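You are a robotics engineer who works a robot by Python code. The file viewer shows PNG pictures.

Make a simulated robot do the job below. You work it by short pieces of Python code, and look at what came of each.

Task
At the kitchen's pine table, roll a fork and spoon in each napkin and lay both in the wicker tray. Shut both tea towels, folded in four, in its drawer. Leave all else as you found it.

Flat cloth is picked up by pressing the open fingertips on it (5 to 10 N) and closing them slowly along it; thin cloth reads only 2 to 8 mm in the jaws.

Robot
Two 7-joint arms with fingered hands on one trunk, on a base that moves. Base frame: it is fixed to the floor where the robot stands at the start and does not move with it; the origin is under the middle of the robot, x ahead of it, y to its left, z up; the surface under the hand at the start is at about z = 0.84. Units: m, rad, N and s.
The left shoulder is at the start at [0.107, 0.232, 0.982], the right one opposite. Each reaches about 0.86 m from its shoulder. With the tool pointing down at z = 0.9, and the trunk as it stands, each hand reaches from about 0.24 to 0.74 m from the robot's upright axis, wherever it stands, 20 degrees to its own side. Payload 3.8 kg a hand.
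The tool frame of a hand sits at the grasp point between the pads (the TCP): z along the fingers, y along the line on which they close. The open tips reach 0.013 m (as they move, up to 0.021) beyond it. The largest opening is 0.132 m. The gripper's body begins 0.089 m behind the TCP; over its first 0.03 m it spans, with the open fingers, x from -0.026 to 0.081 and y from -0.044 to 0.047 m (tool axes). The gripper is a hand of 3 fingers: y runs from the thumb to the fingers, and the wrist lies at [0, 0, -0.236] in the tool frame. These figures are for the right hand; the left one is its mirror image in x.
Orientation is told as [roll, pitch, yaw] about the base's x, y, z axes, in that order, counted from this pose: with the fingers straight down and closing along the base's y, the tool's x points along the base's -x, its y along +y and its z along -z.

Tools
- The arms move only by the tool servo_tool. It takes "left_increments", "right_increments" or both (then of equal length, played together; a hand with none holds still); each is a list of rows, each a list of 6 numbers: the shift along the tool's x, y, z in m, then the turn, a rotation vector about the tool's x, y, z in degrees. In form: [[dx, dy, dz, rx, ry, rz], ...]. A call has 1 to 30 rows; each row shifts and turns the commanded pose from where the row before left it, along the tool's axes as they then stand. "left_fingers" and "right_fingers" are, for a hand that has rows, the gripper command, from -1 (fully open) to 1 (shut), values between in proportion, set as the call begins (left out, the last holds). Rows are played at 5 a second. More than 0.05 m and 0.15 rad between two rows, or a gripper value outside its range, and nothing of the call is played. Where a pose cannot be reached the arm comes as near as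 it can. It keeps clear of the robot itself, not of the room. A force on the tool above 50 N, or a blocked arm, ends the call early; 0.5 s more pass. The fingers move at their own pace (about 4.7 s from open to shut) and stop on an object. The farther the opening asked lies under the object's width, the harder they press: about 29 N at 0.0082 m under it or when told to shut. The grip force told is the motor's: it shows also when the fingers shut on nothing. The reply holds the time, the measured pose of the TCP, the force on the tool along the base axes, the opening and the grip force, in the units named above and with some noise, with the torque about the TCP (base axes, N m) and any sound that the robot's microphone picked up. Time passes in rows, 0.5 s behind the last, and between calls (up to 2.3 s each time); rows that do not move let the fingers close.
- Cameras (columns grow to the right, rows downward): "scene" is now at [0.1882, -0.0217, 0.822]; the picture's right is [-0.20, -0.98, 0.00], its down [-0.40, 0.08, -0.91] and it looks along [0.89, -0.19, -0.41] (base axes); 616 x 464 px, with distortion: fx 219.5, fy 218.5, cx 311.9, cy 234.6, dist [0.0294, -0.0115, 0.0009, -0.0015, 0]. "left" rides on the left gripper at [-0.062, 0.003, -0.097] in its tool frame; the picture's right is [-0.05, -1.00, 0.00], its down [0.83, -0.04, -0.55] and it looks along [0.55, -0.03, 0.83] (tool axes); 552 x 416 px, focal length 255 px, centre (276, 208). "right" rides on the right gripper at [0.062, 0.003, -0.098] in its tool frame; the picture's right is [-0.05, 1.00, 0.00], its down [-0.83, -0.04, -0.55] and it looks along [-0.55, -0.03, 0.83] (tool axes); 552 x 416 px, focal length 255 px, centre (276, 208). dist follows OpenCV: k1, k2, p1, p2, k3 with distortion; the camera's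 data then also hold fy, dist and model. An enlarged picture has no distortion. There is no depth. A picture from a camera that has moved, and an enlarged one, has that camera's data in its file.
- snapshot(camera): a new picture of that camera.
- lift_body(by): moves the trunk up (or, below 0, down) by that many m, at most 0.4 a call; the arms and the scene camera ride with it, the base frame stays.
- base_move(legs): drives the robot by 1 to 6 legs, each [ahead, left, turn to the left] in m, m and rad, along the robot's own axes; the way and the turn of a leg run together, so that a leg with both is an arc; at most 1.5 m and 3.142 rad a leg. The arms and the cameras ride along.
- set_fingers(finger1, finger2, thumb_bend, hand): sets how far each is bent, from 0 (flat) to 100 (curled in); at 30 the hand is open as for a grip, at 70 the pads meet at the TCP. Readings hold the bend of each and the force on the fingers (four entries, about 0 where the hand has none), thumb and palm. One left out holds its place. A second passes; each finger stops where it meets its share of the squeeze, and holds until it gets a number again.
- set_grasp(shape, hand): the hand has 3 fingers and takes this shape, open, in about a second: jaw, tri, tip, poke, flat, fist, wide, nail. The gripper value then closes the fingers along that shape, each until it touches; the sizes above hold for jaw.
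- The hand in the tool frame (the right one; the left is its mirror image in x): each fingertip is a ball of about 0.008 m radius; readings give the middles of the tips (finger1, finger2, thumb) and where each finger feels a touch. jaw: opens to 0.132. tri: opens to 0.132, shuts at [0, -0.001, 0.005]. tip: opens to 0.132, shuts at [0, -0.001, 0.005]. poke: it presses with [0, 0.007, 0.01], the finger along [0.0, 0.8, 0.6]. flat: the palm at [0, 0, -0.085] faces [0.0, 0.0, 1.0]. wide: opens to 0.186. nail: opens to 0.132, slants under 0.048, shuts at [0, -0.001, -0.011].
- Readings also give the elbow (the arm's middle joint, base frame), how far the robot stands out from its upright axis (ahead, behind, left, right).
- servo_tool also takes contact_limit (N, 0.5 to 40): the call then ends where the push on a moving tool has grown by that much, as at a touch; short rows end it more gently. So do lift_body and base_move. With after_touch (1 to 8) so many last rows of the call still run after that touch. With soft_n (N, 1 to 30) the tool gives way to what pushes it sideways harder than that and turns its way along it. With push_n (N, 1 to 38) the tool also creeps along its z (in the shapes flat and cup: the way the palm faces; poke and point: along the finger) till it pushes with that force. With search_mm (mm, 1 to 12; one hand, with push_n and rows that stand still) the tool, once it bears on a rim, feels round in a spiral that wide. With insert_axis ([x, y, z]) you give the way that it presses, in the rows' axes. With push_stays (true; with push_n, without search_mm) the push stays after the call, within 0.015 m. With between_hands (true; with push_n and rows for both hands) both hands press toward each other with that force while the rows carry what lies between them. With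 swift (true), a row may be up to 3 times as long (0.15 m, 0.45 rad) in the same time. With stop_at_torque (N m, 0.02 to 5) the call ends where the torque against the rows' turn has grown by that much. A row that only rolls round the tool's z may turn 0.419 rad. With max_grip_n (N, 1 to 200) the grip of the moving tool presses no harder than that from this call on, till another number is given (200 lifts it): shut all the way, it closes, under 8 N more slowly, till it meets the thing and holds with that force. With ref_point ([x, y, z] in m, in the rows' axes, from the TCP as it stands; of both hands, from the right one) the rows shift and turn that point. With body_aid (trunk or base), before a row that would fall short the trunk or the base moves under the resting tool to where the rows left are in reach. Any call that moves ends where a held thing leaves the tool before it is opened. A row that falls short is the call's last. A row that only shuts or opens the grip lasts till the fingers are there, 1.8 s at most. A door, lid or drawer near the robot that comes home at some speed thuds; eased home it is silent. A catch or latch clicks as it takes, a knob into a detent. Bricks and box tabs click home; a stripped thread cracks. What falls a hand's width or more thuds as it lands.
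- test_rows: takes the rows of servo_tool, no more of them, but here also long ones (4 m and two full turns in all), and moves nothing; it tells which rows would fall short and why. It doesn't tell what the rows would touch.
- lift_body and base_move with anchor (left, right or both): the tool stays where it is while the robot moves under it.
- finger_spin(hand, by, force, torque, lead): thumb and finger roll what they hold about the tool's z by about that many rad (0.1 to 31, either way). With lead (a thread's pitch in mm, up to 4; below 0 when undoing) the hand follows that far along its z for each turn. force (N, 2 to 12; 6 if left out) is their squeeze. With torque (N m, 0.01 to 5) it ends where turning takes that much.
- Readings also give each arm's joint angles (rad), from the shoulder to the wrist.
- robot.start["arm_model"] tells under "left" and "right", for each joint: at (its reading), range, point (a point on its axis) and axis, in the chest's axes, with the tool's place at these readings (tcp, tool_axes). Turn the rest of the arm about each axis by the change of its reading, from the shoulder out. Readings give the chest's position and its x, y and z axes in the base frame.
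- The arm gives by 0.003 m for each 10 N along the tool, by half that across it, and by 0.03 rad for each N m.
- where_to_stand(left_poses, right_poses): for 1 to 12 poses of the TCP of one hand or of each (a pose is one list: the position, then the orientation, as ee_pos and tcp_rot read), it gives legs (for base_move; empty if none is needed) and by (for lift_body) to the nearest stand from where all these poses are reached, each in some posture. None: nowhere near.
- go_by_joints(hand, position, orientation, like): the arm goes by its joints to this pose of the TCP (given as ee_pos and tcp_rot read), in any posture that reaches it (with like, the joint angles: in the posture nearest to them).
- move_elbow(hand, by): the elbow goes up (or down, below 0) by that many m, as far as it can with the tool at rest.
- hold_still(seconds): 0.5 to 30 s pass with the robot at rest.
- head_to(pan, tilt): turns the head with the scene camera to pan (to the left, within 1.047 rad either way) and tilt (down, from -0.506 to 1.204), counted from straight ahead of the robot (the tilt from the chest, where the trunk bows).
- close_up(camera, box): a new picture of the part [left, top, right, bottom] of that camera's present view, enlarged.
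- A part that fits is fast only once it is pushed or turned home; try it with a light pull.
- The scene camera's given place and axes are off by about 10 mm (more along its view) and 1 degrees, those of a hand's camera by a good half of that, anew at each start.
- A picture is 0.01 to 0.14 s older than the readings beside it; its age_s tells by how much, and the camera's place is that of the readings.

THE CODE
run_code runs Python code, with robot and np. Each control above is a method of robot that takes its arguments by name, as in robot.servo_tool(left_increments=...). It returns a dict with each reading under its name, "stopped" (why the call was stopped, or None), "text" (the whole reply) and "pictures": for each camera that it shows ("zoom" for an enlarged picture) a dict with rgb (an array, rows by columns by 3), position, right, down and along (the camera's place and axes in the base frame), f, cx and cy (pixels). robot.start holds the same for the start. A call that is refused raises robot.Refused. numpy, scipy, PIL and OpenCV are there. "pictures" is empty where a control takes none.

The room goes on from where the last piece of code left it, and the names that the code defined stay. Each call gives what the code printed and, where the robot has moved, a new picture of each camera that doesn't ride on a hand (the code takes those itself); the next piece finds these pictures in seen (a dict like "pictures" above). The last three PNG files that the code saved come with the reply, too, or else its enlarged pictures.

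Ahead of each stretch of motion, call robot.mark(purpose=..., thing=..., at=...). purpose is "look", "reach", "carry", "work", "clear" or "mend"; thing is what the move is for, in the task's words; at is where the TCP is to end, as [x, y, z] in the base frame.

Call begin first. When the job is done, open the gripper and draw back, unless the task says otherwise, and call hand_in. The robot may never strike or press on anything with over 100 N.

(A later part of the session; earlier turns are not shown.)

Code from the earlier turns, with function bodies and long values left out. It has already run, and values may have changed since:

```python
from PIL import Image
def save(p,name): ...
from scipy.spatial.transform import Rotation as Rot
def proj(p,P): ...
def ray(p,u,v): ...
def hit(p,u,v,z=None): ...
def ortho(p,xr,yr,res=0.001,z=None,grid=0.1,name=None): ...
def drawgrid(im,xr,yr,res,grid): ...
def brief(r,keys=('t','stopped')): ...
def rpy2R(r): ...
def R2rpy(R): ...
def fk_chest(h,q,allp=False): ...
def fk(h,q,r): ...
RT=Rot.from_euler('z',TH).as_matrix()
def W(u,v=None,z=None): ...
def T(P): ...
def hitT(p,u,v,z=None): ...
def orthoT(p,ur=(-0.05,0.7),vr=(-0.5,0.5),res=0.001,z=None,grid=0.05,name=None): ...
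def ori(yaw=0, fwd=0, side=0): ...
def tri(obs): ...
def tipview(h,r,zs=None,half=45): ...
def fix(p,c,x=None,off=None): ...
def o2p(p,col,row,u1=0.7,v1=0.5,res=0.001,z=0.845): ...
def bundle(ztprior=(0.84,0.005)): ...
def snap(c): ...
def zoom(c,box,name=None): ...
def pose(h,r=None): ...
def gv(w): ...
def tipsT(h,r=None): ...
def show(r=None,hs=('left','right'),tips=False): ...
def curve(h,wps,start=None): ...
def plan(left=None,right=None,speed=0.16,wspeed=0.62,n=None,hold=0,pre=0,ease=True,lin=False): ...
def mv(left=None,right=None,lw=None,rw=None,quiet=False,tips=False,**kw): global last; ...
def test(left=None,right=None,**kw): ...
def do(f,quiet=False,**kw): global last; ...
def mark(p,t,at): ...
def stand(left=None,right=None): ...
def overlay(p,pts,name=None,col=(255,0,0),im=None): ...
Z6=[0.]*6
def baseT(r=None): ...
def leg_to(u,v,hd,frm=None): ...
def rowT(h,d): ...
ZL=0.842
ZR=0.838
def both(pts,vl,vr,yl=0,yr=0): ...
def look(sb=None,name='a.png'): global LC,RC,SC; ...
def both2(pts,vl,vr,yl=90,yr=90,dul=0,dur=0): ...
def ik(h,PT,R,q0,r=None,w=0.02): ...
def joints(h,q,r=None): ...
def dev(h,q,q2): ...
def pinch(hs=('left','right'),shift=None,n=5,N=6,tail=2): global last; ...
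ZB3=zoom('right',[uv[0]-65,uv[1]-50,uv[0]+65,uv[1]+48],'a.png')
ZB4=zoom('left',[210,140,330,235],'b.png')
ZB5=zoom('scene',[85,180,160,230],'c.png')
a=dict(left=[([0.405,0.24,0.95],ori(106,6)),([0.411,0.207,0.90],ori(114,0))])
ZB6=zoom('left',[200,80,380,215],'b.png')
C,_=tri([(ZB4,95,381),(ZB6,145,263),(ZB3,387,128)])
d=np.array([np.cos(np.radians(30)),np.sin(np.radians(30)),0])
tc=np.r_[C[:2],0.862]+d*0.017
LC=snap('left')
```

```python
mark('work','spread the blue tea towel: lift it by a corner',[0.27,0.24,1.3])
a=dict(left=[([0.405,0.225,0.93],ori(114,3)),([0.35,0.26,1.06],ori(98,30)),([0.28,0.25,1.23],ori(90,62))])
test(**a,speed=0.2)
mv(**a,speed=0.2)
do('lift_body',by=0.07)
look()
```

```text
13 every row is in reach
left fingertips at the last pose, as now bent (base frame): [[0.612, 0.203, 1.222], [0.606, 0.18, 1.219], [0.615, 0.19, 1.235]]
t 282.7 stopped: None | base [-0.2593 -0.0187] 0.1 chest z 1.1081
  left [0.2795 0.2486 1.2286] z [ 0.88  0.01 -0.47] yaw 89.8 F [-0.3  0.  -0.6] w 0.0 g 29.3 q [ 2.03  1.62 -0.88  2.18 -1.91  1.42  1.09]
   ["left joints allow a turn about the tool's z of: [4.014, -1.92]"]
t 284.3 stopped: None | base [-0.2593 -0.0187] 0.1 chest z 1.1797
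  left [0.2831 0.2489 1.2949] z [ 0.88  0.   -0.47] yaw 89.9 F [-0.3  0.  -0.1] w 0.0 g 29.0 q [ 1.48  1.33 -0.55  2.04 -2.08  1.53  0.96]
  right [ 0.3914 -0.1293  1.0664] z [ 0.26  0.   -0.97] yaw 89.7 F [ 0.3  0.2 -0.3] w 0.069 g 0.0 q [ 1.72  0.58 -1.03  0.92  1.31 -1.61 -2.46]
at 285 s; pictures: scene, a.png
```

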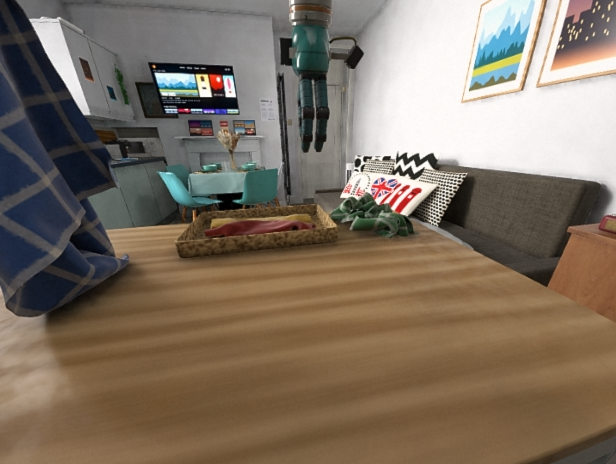

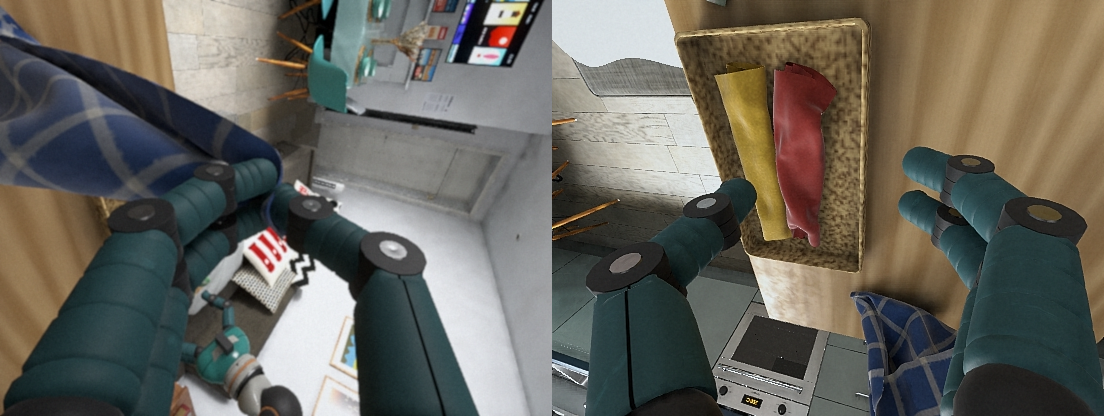

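```python
a=dict(left=[([0.26,0.18,1.36],ori(90,72)),([0.24,0.10,1.39],ori(90,78))])
test(**a,speed=0.15)
mv(**a,speed=0.15)
mark('look','blue tea towel',[0.24,0.10,1.39])
do('head_to',pan=0.2,tilt=0.2,quiet=True)
look([120,0,420,464])
```

```text
9 every row is in reach
left fingertips at the last pose, as now bent (base frame): [[0.533, 0.07, 1.387], [0.528, 0.046, 1.387], [0.53, 0.058, 1.397]]
t 289.6 stopped: None | base [-0.2593 -0.0187] 0.1 chest z 1.1793
  left [0.2361 0.0998 1.3927] z [ 0.98  0.   -0.2 ] yaw 90.6 F [ 0.2 -0.5 -0.3] w 0.0 g 28.8 q [ 1.92  1.01 -0.78  2.11 -2.33  1.78  1.25]
   ["left joints allow a turn about the tool's z of: [4.538, -1.92]"]
at 292 s; pictures: scene, a.png, c.png
```

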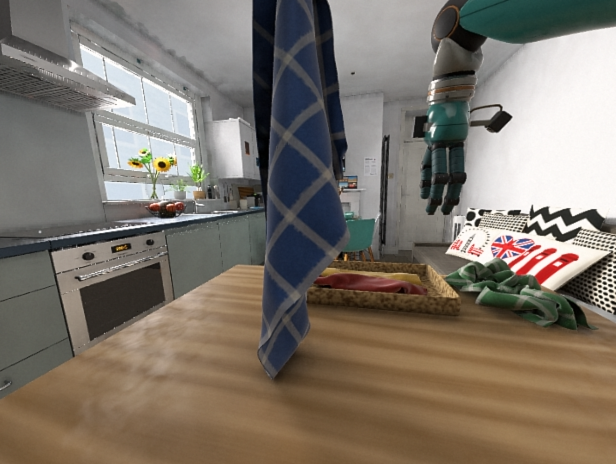

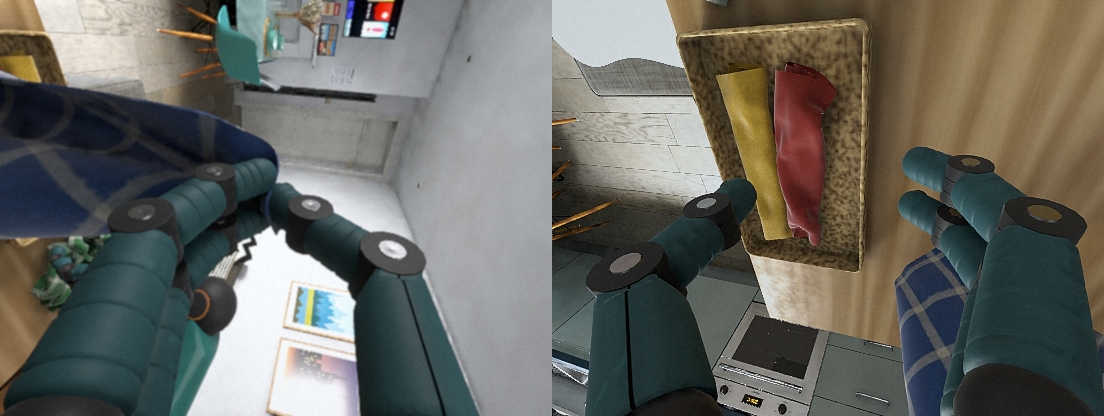

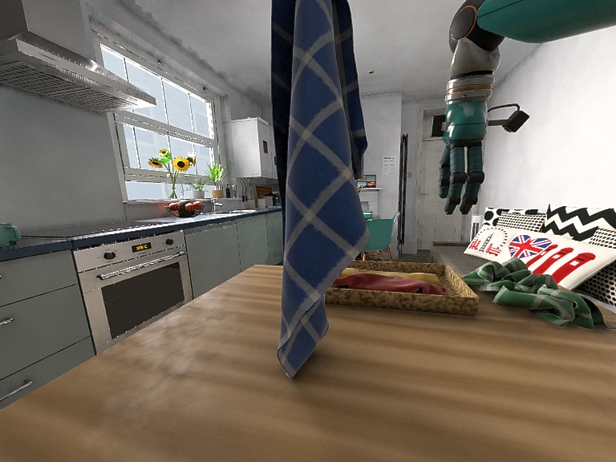

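```python
ZS1=zoom('scene',[220,70,400,205],'a.png');ZS2=zoom('scene',[200,200,440,390],'b.png');ZS3=zoom('right',[310,230,470,416],'c.png')
```

```text
at 295 s; pictures: a.png, b.png, c.png
```

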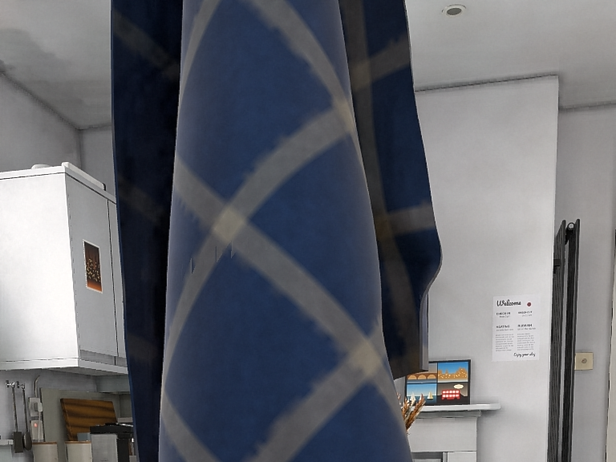

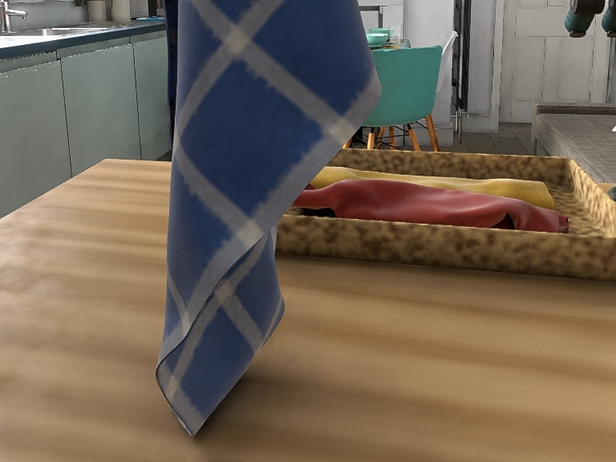

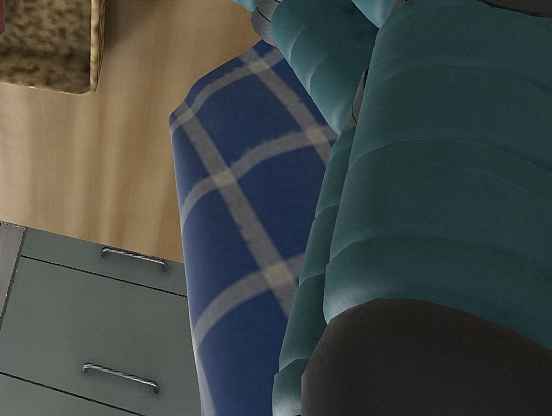

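```python
def along_u(p,uv,u):
    d=ray(p,*uv)@RT;o=T(p['position']);return o+d*(u-o[0])/d[0]
for u in(0.22,0.26,0.30): print(along_u(ZS1,(422,370),u),along_u(ZS2,(192,437),u))
mark('reach','second corner of the blue tea towel',[0.26,-0.08,1.09])
a=dict(right=[([0.33,-0.15,1.07],ori(90,8,35)),([0.265,-0.09,1.09],ori(90,0,82))])
test(**a)
mv(**a,rw=0.07,tips=True)
look([220,60,480,250])
```

```text
[0.22   0.0202 1.1006] [0.22   0.124  0.8054]
[0.26   0.023  1.1028] [0.26   0.1423 0.7637]
[0.3    0.0258 1.105 ] [0.3    0.1606 0.722 ]
14 every row is in reach
right fingertips at the last pose, as now bent (base frame): [[0.465, -0.118, 1.077], [0.465, -0.115, 1.101], [0.549, -0.14, 1.089]]
t 298.4 stopped: None | base [-0.2593 -0.0187] 0.1 chest z 1.1797
  right [ 0.2654 -0.0899  1.0907] z [ 0.    0.99 -0.14] yaw 90.0 F [-0.8 -1.2  0. ] w 0.069 g 0.1 q [ 0.91  0.71 -0.3   1.42  2.15 -1.24 -2.67]
    tips [[0.2232, -0.0872, 1.0782], [0.222, -0.0835, 1.1015], [0.31, -0.0862, 1.0897]] [0.0, 0.0, 0.0, 0.0, 0.0, 0.0]
   ["right joints allow a turn about the tool's z of: [6.109, -0.349]"]
at 298 s; pictures: scene, a.png, c.png
```

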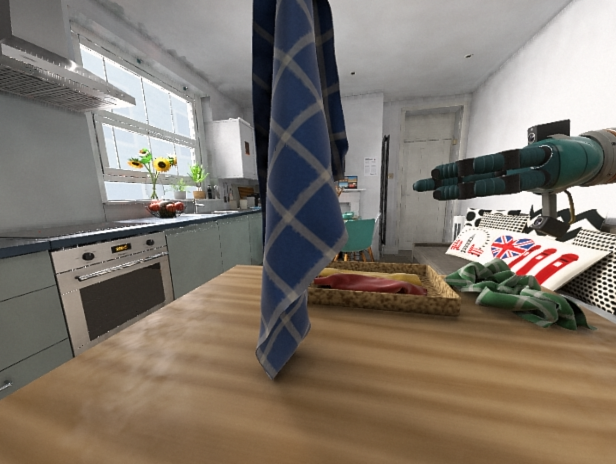

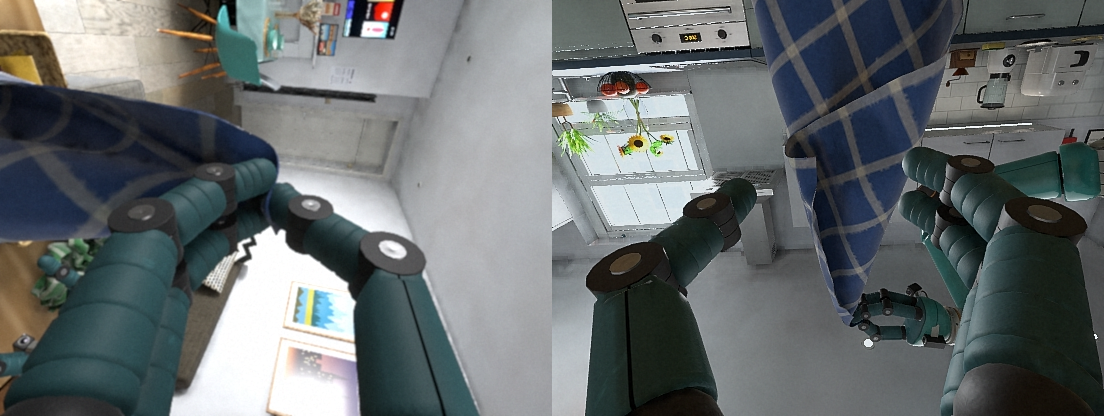

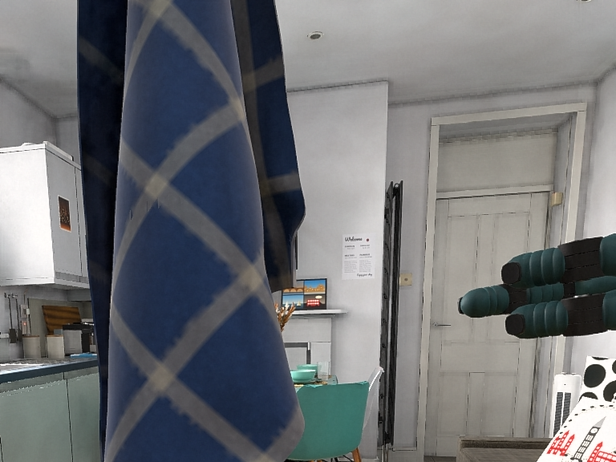

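```python
ZR1=zoom('right',[200,70,400,220]);Image.fromarray(ZR1['rgb'][::-1,::-1]).save('a.png')
ZR2=zoom('right',[190,140,420,340]);Image.fromarray(ZR2['rgb'][::-1,::-1]).save('b.png')
ZS1=zoom('scene',[300,115,400,190]);Image.fromarray(np.clip(ZS1['rgb'].astype(float)*2.2,0,255).astype(np.uint8)).save('c.png')
print(ZR1['rgb'].shape)
```

```text
(416, 552, 3)
at 298 s; pictures: a.png, b.png, c.png
```

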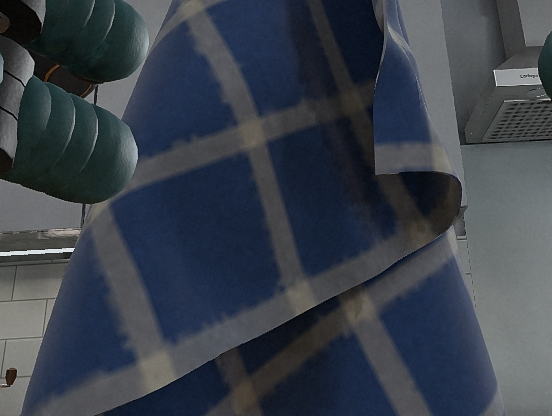

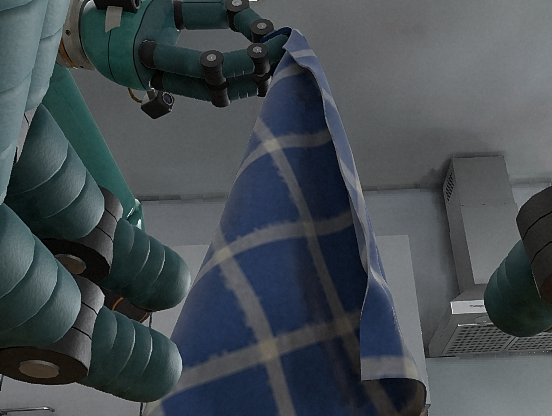

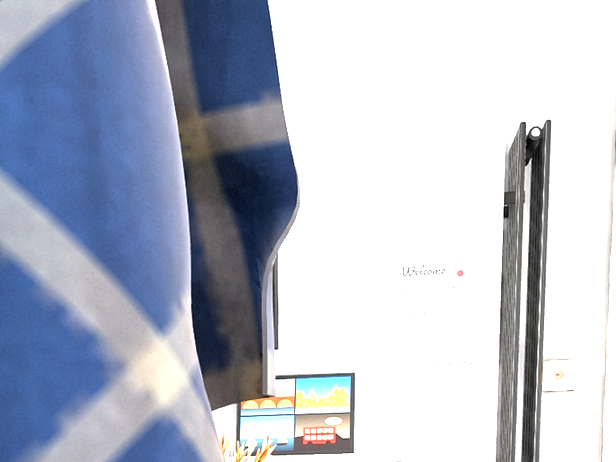

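```python
def fl(x,y): return (551-x,415-y)
print('corner',tri([(ZR1,*fl(376,174)),(ZS1,268,395)]))
print('edge up',tri([(ZR1,*fl(374,85)),(ZS1,268,270)]))
print('edge up2',tri([(ZR1,*fl(384,40)),(ZS1,298,190)]))
def along_v(p,uv,v):
    d=ray(p,*uv)@RT;o=T(p['position']);return o+d*(v-o[1])/d[1]
for n,px in(('curl',(461,185)),('hem',(445,235)),('hem2',(300,315)),('hem3',(110,413))):
    print(n,[along_v(ZR1,fl(*px),v).round(3).tolist() for v in(0.03,0.05,0.07)])
print('sheet pt',tri([(ZR1,*fl(413,222)),(ZS1,228,395)]))
```

```text
corner (array([0.2783, 0.0244, 1.1031]), [array([0.2, 2.4]), array([-0.9,  3.3])])
edge up (array([0.2799, 0.0244, 1.1323]), [array([-0.3, -1.7]), array([ 0.9, -2.5])])
edge up2 (array([0.284 , 0.0188, 1.1484]), [array([0.7, 3.5]), array([-2.2,  5.4])])
curl [[0.306, 0.03, 1.099], [0.31, 0.05, 1.103], [0.314, 0.07, 1.108]]
hem [[0.299, 0.03, 1.083], [0.302, 0.05, 1.086], [0.305, 0.07, 1.09]]
hem2 [[0.252, 0.03, 1.062], [0.251, 0.05, 1.063], [0.251, 0.07, 1.065]]
hem3 [[0.197, 0.03, 1.038], [0.192, 0.05, 1.038], [0.186, 0.07, 1.037]]
sheet pt (array([0.2899, 0.036 , 1.0968]), [array([ 2.7, 24.7]), array([-5.9, 33.5])])
at 298 s; pictures: none, as the robot has not moved
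```

```python
def rz(a,R): return Rot.from_euler('z',a,degrees=True).as_matrix()@R
Rg=rz(-35,ori(90,0,87));zd=(RT.T@Rg)[:,2]
G=np.array([0.290,0.025,1.121])
mark('reach','second corner of the blue tea towel',G)
mv(right=[(G-0.04*zd,Rg)],rw=0.034,n=9,tips=True)
RC=snap('right');SC=snap('scene')
ZR1=zoom('right',[190,80,390,230]);im=overlay(ZR1,[[0.2783,0.0244,1.1031],G]);Image.fromarray(np.clip(im[::-1,::-1]*1.5,0,255).astype(np.uint8)).save('a.png')
ZS1=zoom('scene',[300,115,420,205]);im=overlay(ZS1,[[0.2783,0.0244,1.1031],G]);Image.fromarray(np.clip(im*1.6,0,255).astype(np.uint8)).save('c.png')
```

```text
t 300.5 stopped: None | base [-0.2593 -0.0187] 0.1 chest z 1.1795
  right [ 0.2662 -0.0079  1.1228] z [ 0.57  0.82 -0.06] yaw 55.2 F [-0.5 -1.3  0. ] w 0.0346 g 0.0 q [ 0.82  0.71 -0.49  2.04  0.92 -0.57 -1.41]
    tips [[0.2485, 0.0103, 1.11], [0.2493, 0.0107, 1.1339], [0.2896, -0.0192, 1.1225]] [0.1, 0.1, 0.0, 0.0, 0.1, 0.0]
   ["right joints allow a turn about the tool's z of: [3.665, -4.538]"]
at 301 s; pictures: scene, a.png, c.png
```

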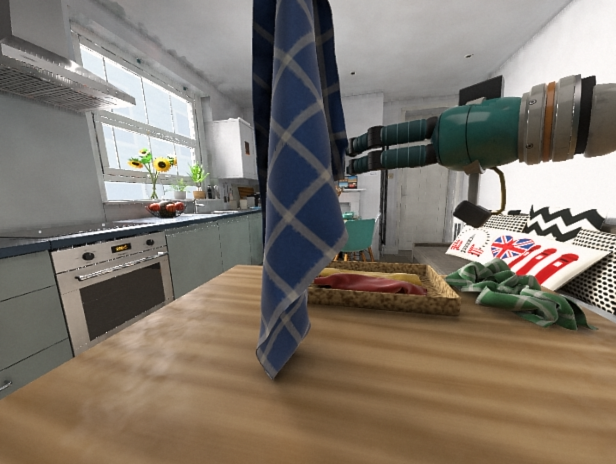

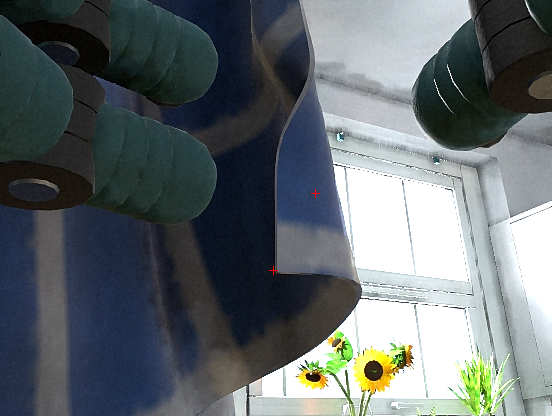

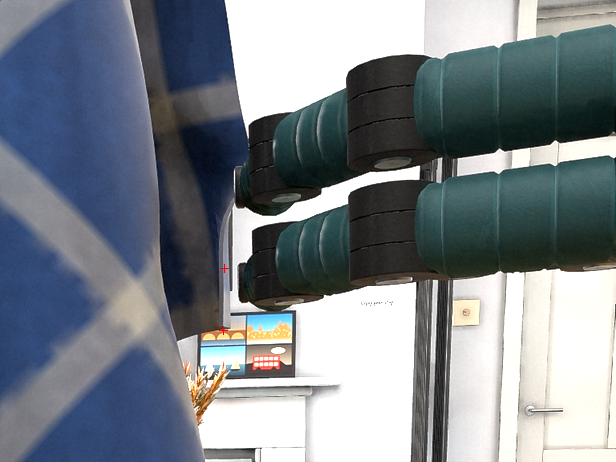

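```python
mv(right=[G+[0.0,0.001,-0.001]],speed=0.06,quiet=True)
last=robot.servo_tool(right_increments=[Z6]*7,right_fingers=1,max_grip_n=200);show(tips=True)
ZR1=zoom('right',[170,110,390,275]);Image.fromarray(np.clip(ZR1['rgb'][::-1,::-1]*1.5,0,255).astype(np.uint8)).save('a.png')
ZS1=zoom('scene',[280,115,420,220]);Image.fromarray(np.clip(ZS1['rgb']*1.6,0,255).astype(np.uint8)).save('c.png')
```

```text
t 305.8 stopped: None | base [-0.2593 -0.0187] 0.1 chest z 1.1795
  left [0.2361 0.0996 1.3928] z [ 0.98  0.   -0.2 ] yaw 90.6 F [-0.3 -0.3 -0.6] w 0.0 g 28.7 q [ 1.91  1.01 -0.78  2.11 -2.33  1.78  1.25]
    tips [[0.2405, 0.1118, 1.3873], [0.2401, 0.0874, 1.3864], [0.2409, 0.0993, 1.397]] [0.0, 0.0, 0.1, 0.1, 0.0, 0.0]
  right [0.2902 0.0251 1.12  ] z [ 0.57  0.82 -0.06] yaw 55.1 F [-0.5 -1.1  0.1] w 0.0 g 29.9 q [ 0.9   0.62 -0.55  1.92  0.88 -0.56 -1.42]
    tips [[0.2898, 0.0303, 1.1083], [0.2897, 0.0334, 1.1314], [0.2941, 0.0274, 1.12]] [0.0, 0.0, 0.0, 0.0, 0.0, 0.0]
   ["right joints allow a turn about the tool's z of: [3.316, -4.538]"]
at 306 s; pictures: scene, a.png, c.png
```

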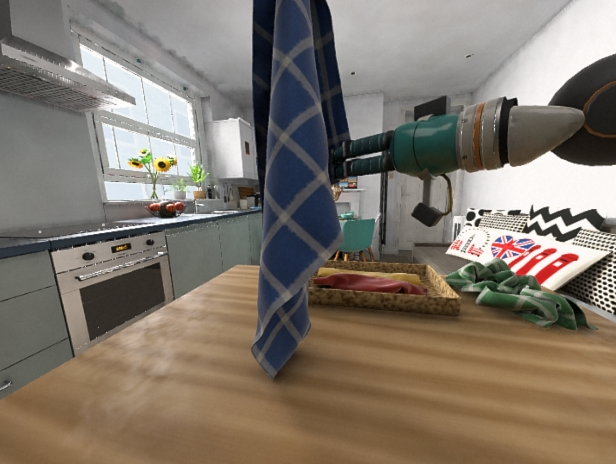

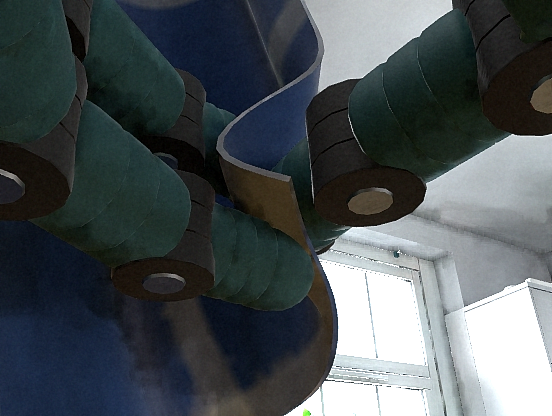

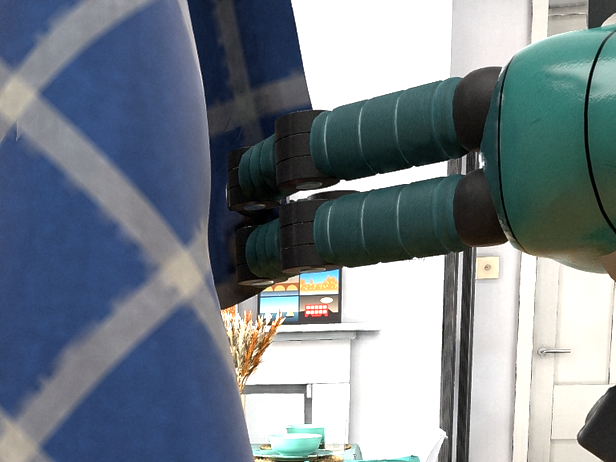

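```python
mark('work','spread the blue tea towel by two corners',[0.2,-0.105,1.33])
a=dict(left=[([0.228,0.115,1.375],ori(90,72)),([0.215,0.145,1.35],ori(90,63)),([0.20,0.165,1.335],ori(90,58))],
       right=[([0.29,-0.035,1.17],rz(-30,ori(90,12,60))),([0.25,-0.09,1.26],rz(-10,ori(90,42,25))),([0.20,-0.105,1.335],ori(90,58))])
test(**a,speed=0.12)
mv(**a,speed=0.12,contact_limit=None) if False else mv(**a,speed=0.12)
look()
```

```text
16 every row is in reach
left fingertips at the last pose, as now bent (base frame): [[0.513, 0.143, 1.329], [0.508, 0.12, 1.328], [0.513, 0.131, 1.338]]
right fingertips at the last pose, as now bent (base frame): [[0.438, -0.142, 1.329], [0.444, -0.119, 1.327], [0.443, -0.131, 1.334]]
t 310.2 stopped: None | base [-0.2593 -0.0187] 0.1 chest z 1.1793
  left [0.2004 0.1657 1.3351] z [ 0.85 -0.   -0.53] yaw 89.8 F [-0.3 -0.6 -0.5] w 0.0 g 29.0 q [ 1.91  1.25 -0.76  2.13 -1.85  1.76  1.22]
  right [ 0.1999 -0.1057  1.3337] z [ 0.85  0.   -0.53] yaw 89.4 F [ 0.2 -0.3 -0.2] w 0.0 g 29.0 q [ 2.14  1.03 -1.01  2.05  1.27 -1.76 -1.71]
   ["left joints allow a turn about the tool's z of: [4.189, -1.745]", "right joints allow a turn about the tool's z of: [4.712, -1.222]"]
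at 311 s; pictures: scene, a.png
```

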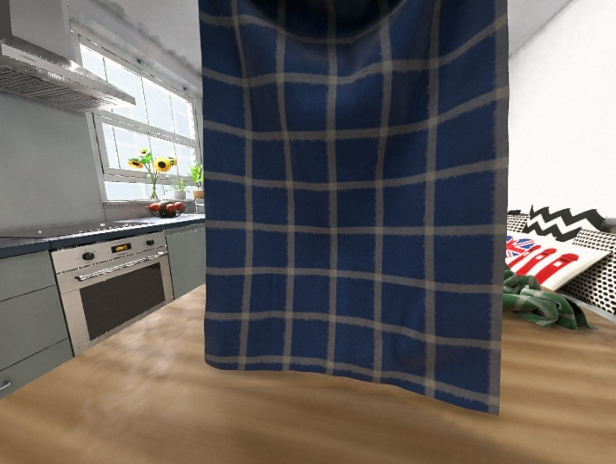

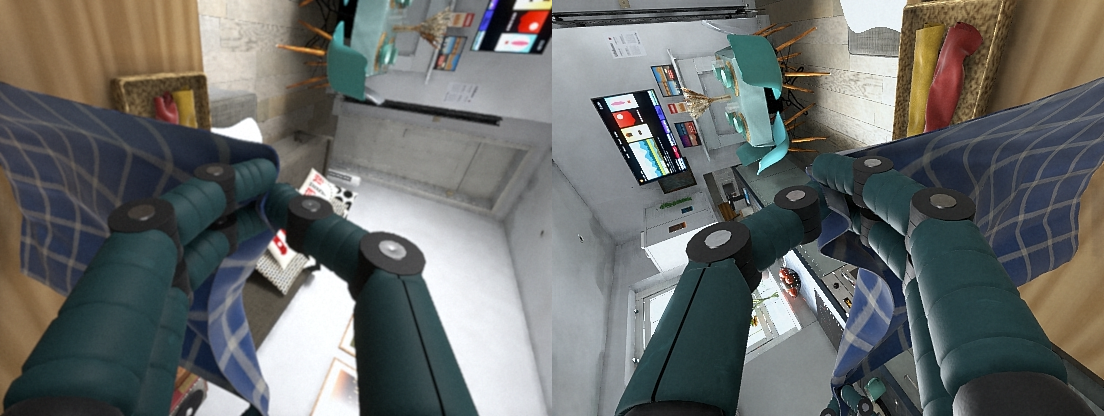

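```python
print('BL',tri([(SC,205,362),(RC,1074-552,257)]),along_u(SC,(205,362),0.22))
print('BR',tri([(SC,499,415),(LC,21,272)]),along_u(SC,(499,415),0.22))
# length of the sagging top edge
zl=zoom('left',[150,170,330,416],'a.png');zr=zoom('right',[220,170,400,416],'b.png')
```

```text
BL (array([0.164 , 0.1831, 0.8723]), [array([3.8, 1.8]), array([-1.2,  2.8])]) [0.22   0.2376 0.8183]
BR (array([ 0.1514, -0.1249,  0.8791]), [array([-4.9,  1.7]), array([1.9, 2.1])]) [ 0.22   -0.1729  0.812 ]
at 313 s; pictures: a.png, b.png
```

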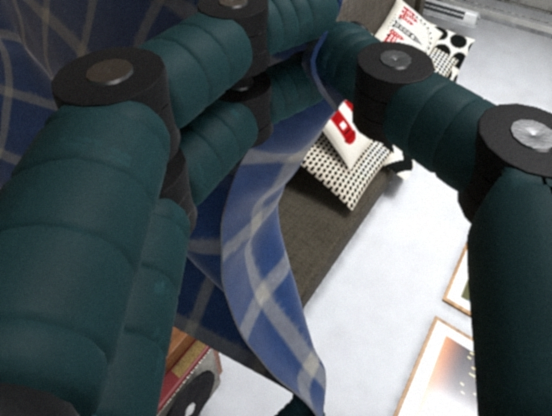

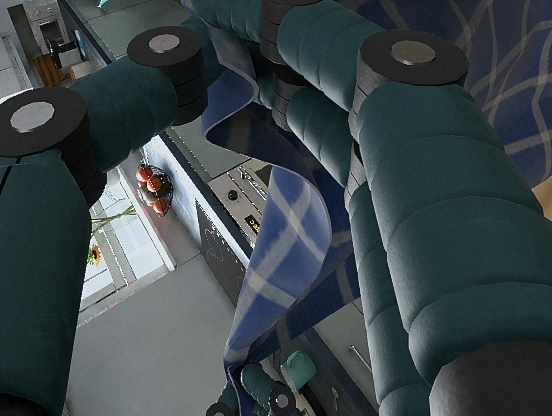

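```python
mark('look','table',[0.2,0.165,1.335])
do('head_to',pan=0.1,tilt=0.62,quiet=True)
def both3(pts,vl,vr,dul=0,dur=0):
    return dict(left=[([u+dul,vl,ZL+h],ori(90,f)) for u,h,f in pts],right=[([u+dur,vr,ZR+h],ori(90,f)) for u,h,f in pts])
VL,VR=0.172,-0.113
mark('work','fold the blue tea towel: lay its lower half',[0.36,VL,1.06])
a=both3([(0.125,0.490,52),(0.10,0.478,48)],VL,VR)
test(**a,speed=0.08)
mv(**a,speed=0.08)
look()
print(along_u(SC,(300,400),0.06))
```

```text
9 every row is in reach
left fingertips at the last pose, as now bent (base frame): [[0.417, 0.175, 1.313], [0.411, 0.152, 1.312], [0.419, 0.162, 1.322]]
right fingertips at the last pose, as now bent (base frame): [[0.339, -0.123, 1.313], [0.344, -0.1, 1.308], [0.343, -0.112, 1.314]]
t 317.1 stopped: None | base [-0.2593 -0.0187] 0.1 chest z 1.1792
  left [0.1001 0.1716 1.3204] z [ 0.74  0.   -0.67] yaw 90.0 F [ 0.7 -0.1 -0.1] w 0.0 g 28.8 q [ 2.16  1.4  -0.86  2.26 -1.43  1.79  1.38]
  right [ 0.0997 -0.1126  1.3164] z [ 0.74 -0.   -0.67] yaw 90.0 F [ 0.4 -0.4 -0.4] w 0.0 g 29.0 q [ 2.38  1.13 -1.09  2.18  1.68 -1.77 -1.54]
   ["left joints allow a turn about the tool's z of: [4.363, -1.571]", "right joints allow a turn about the tool's z of: [4.538, -1.396]"]
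[0.06   0.0228 0.679 ]
at 318 s; pictures: scene, a.png
```

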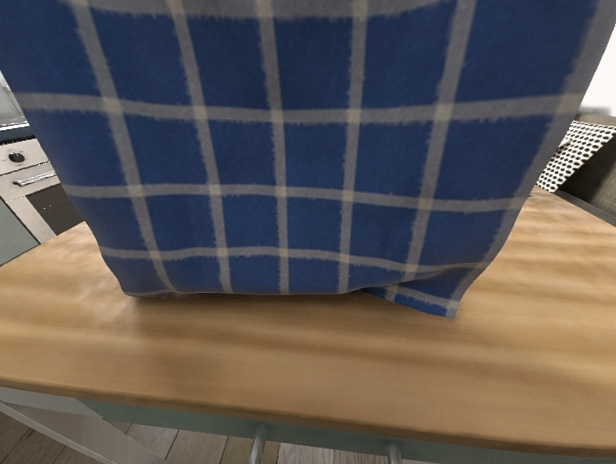

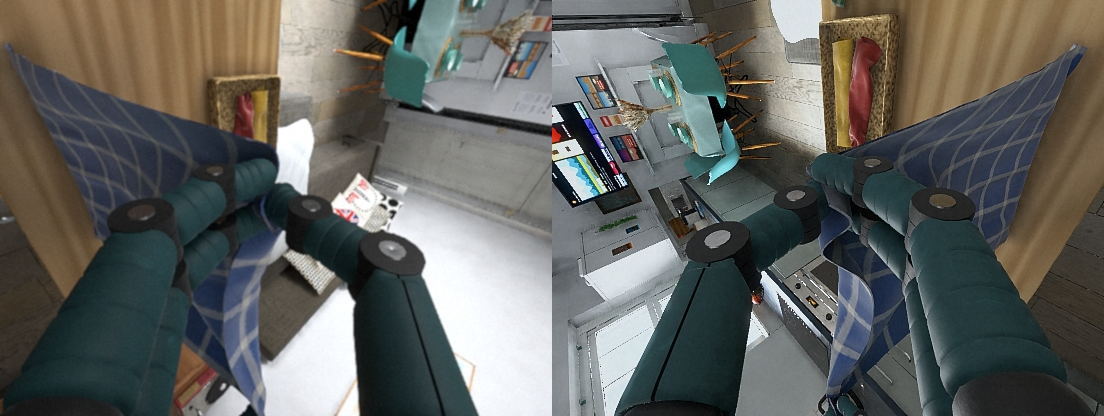

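```python
VL,VR=0.179,-0.120
a=both3([(0.090,0.503,48),(0.125,0.486,47),(0.165,0.452,44),(0.23,0.39,40)],VL,VR)
mv(**a,speed=0.09)
look()
orthoT(SC,(-0.02,0.35),(-0.25,0.3),0.0008,z=0.841,name='b.png');
```

```text
t 322.1 stopped: None | base [-0.2593 -0.0187] 0.1 chest z 1.1796
  left [0.2296 0.1788 1.232 ] z [ 0.64  0.   -0.76] yaw 90.0 F [ 0.1 -0.3  0. ] w 0.0 g 29.2 q [ 1.89  1.29 -1.03  2.02 -1.69  1.59  1.17]
  right [ 0.2301 -0.1203  1.2273] z [ 0.64 -0.   -0.77] yaw 90.1 F [ 0.2 -0.1 -0.3] w 0.0 g 28.9 q [ 2.09  1.07 -1.24  1.96  1.45 -1.57 -1.77]
   ["left joints allow a turn about the tool's z of: [4.189, -1.745]", "right joints allow a turn about the tool's z of: [4.887, -1.222]"]
at 323 s; pictures: scene, a.png, b.png
```

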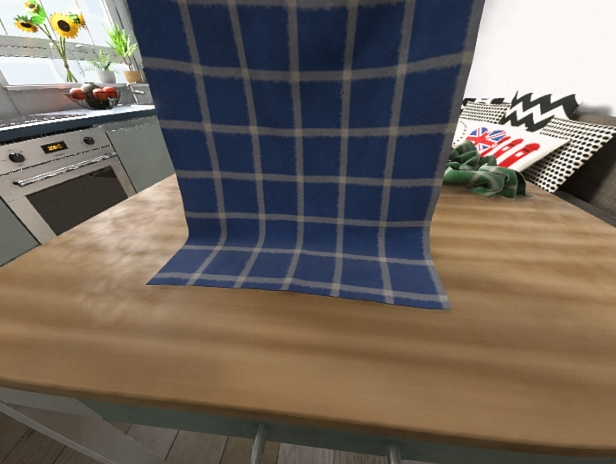

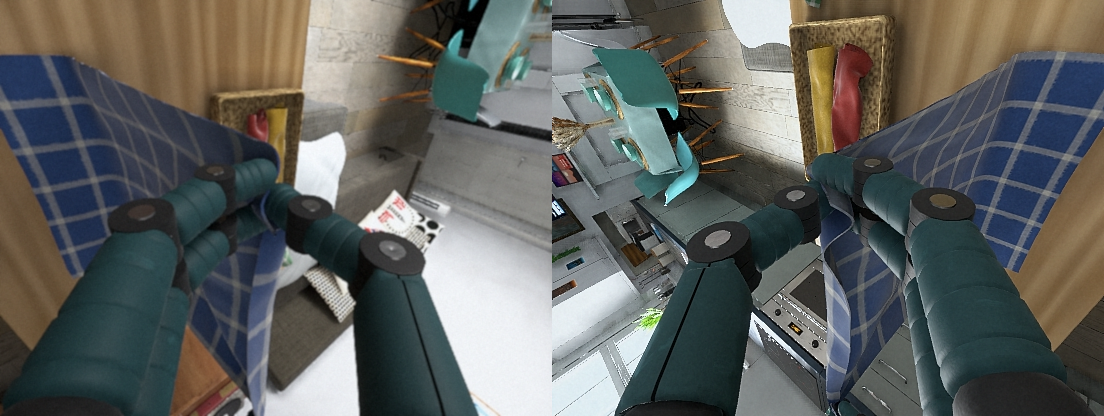

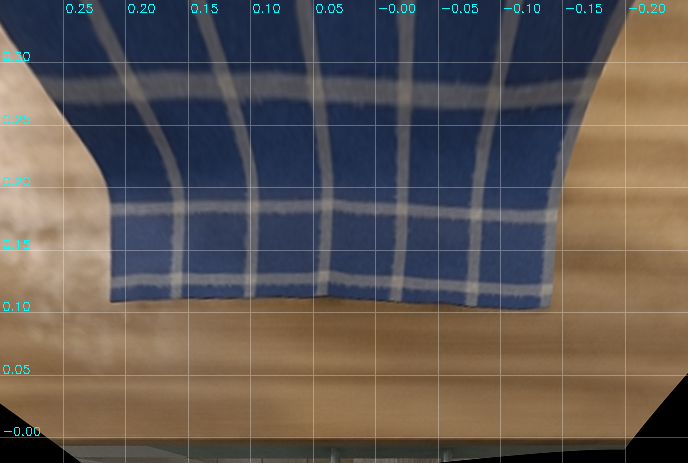

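```python
VL,VR=0.193,-0.122
a=both3([(0.30,0.324,37),(0.372,0.252,35)],VL,VR)
mv(**a,speed=0.12)
look(name='c.png')
orthoT(SC,(0.05,0.45),(-0.25,0.3),0.0008,z=0.841,name='b.png');
```

```text
t 325.6 stopped: None | base [-0.2593 -0.0187] 0.1 chest z 1.1799
  left [0.3714 0.1928 1.0933] z [ 0.57 -0.   -0.82] yaw 90.3 F [-0.5 -1.9  0. ] w 0.0 g 28.8 q [ 1.65  1.05 -1.17  1.58 -1.9   1.31  0.92]
  right [ 0.372  -0.1209  1.0903] z [ 0.57  0.   -0.82] yaw 90.3 F [-0.   1.6 -0.4] w 0.0 g 29.5 q [ 1.83  0.85 -1.38  1.51  1.27 -1.28 -2.02]
   ["left joints allow a turn about the tool's z of: [3.84, -2.094]", "right joints allow a turn about the tool's z of: [6.283, -1.047]"]
at 326 s; pictures: scene, c.png, b.png
```

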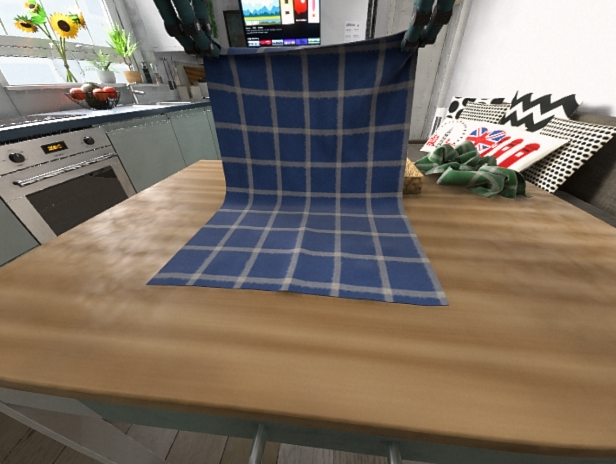

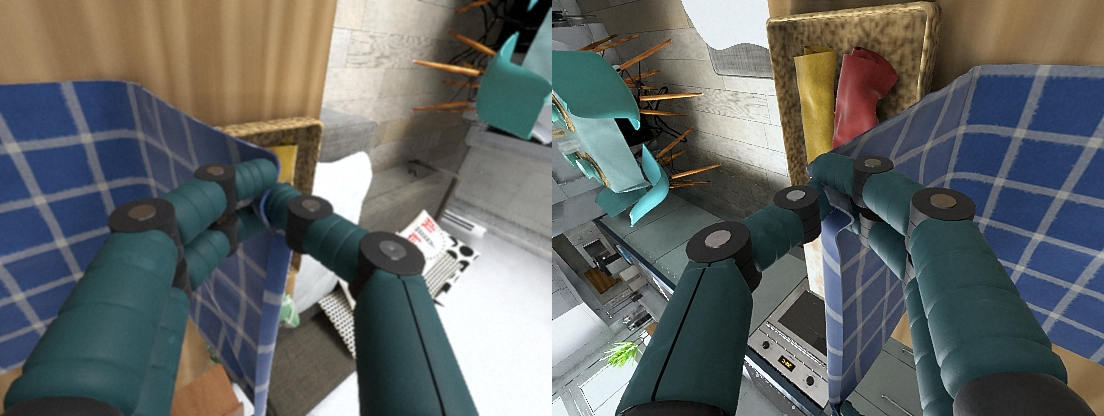

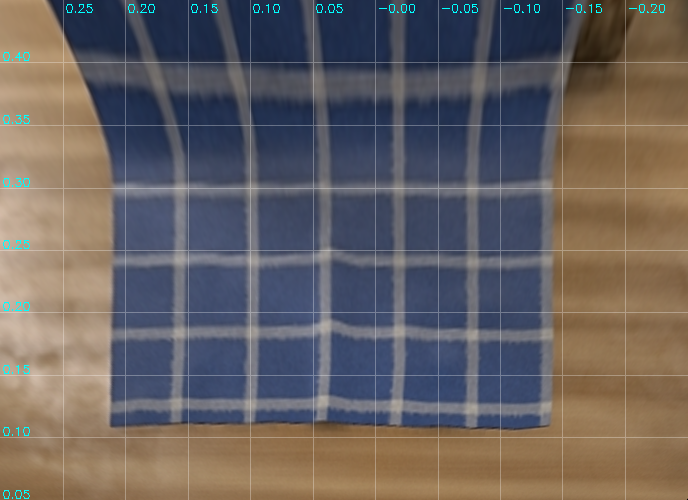

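```python
VL,VR=0.192,-0.1205
mark('work','fold the blue tea towel in half',[0.122,VL,0.866])
a=both3([(0.325,0.238,35),(0.25,0.175,35),(0.18,0.105,34),(0.14,0.055,33)],VL,VR)
mv(**a,speed=0.12)
look()
orthoT(SC,(0.03,0.42),(-0.25,0.3),0.0008,z=0.841,name='c.png');
Image.fromarray(np.hstack([orthoT(LC,(0.04,0.40),(0.0,0.28),0.0006,z=ZL+0.002,grid=0.02),orthoT(RC,(0.04,0.40),(-0.21,0.07),0.0006,z=ZR+0.002,grid=0.02)])).save('b.png')
```

```text
t 329.6 stopped: None | base [-0.2593 -0.0187] 0.1 chest z 1.1794
  left [0.1404 0.1937 0.8967] z [ 0.55  0.   -0.84] yaw 89.4 F [-0.3 -2.   0.2] w 0.0 g 28.6 q [ 1.23  1.26 -1.38  2.46 -2.48  1.35  1.62]
  right [ 0.1398 -0.1193  0.8927] z [ 0.55  0.   -0.84] yaw 89.9 F [ 0.1  1.5 -0.2] w 0.0 g 29.0 q [ 1.52  0.88 -1.61  2.35  0.72 -1.48 -1.19]
   ["left joints allow a turn about the tool's z of: [5.411, -2.269]", "right joints allow a turn about the tool's z of: [5.236, -2.793]"]
at 330 s; pictures: scene, a.png, c.png, b.png
```

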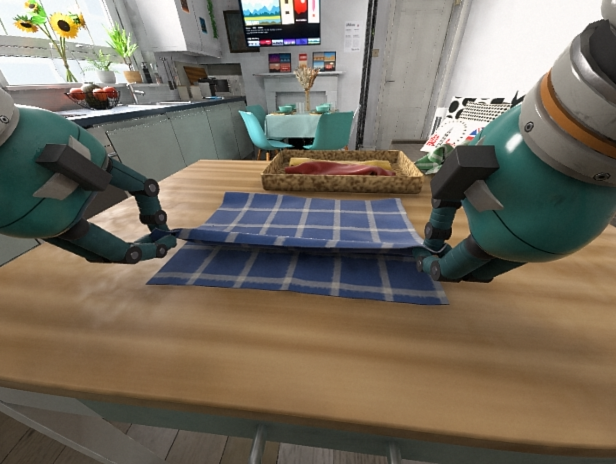

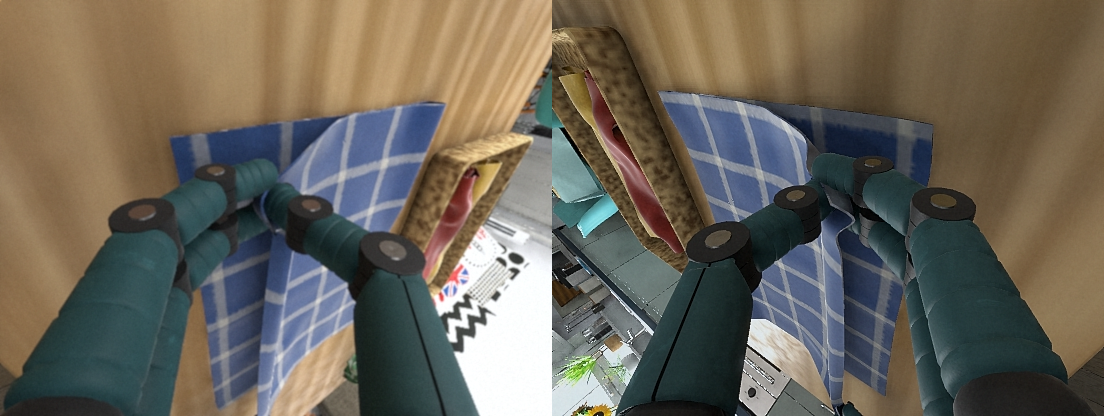

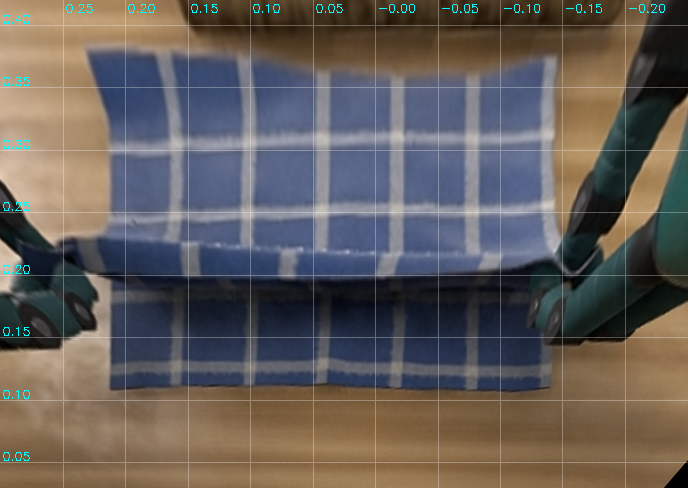

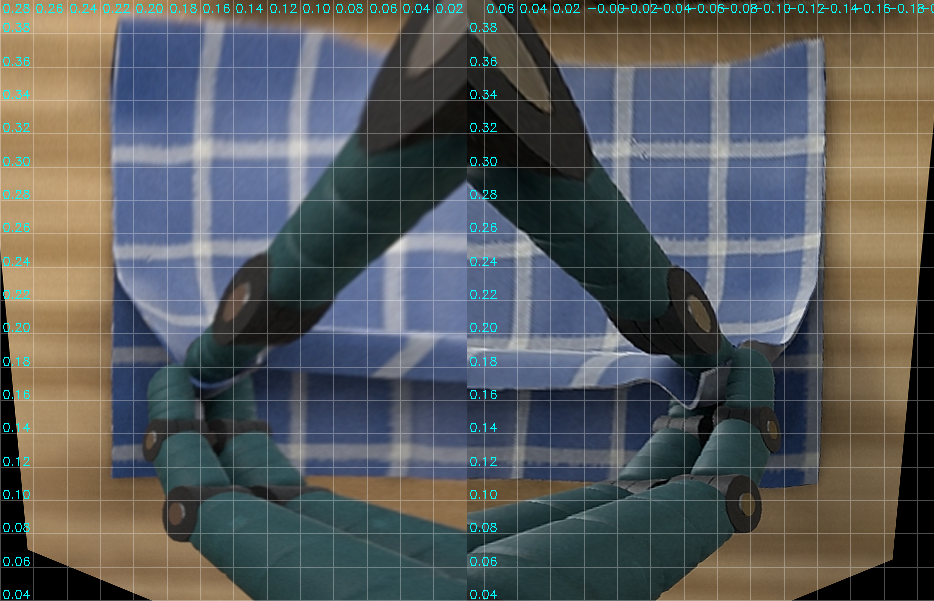

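```python
a=both3([(0.129,0.038,28),(0.124,0.027,25)],0.191,-0.120,dul=0.001,dur=-0.002)
mv(**a,speed=0.05,contact_limit=4)
mark('clear','blue tea towel',[0.10,0.19,0.95])
a=both3([(0.120,0.031,22)],0.191,-0.120,dul=0.001,dur=-0.002)
mv(**a,lw=0.03,rw=0.03,n=5,ease=False,quiet=True)
a=both3([(0.106,0.040,15),(0.10,0.07,6),(0.12,0.12,0)],0.191,-0.120,dul=0.001,dur=-0.002)
mv(**a,speed=0.1)
look()
orthoT(SC,(0.03,0.42),(-0.25,0.3),0.0008,z=0.844,name='c.png');
Image.fromarray(np.hstack([orthoT(LC,(0.04,0.40),(0.0,0.28),0.0006,z=ZL+0.005,grid=0.02),orthoT(RC,(0.04,0.40),(-0.21,0.07),0.0006,z=ZR+0.005,grid=0.02)])).save('b.png')
```

```text
t 331.6 stopped: None | base [-0.2593 -0.0187] 0.1 chest z 1.1794
  left [0.1254 0.1906 0.8694] z [ 0.42 -0.   -0.91] yaw 90.2 F [ 0.1 -1.2  0.1] w 0.0 g 29.2 q [ 1.22  1.23 -1.38  2.4  -2.34  1.31  1.57]
  right [ 0.1225 -0.1203  0.8645] z [ 0.42 -0.   -0.91] yaw 90.1 F [ 0.3  0.7 -0.5] w 0.0 g 29.1 q [ 1.5   0.87 -1.61  2.3   0.84 -1.4  -1.25]
   ["left joints allow a turn about the tool's z of: [5.236, -2.443]", "right joints allow a turn about the tool's z of: [5.061, -2.618]"]
t 335.0 stopped: None | base [-0.2593 -0.0187] 0.1 chest z 1.1789
  left [0.1212 0.1912 0.9619] z [-0.01  0.   -1.  ] yaw 90.0 F [ 0.3 -0.7 -0.1] w 0.0312 g 0.0 q [ 1.49  1.23 -1.25  2.12 -1.5   1.49  1.2 ]
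  right [ 0.1182 -0.1201  0.9583] z [-0.  0. -1.] yaw 89.9 F [-0.1 -0.3 -0.1] w 0.0306 g 0.1 q [ 1.67  0.96 -1.39  2.05  1.65 -1.43 -1.7 ]
   ["left joints allow a turn about the tool's z of: [4.189, -1.745]", "right joints allow a turn about the tool's z of: [4.712, -1.222]"]
at 335 s; pictures: scene, a.png, c.png, b.png
```

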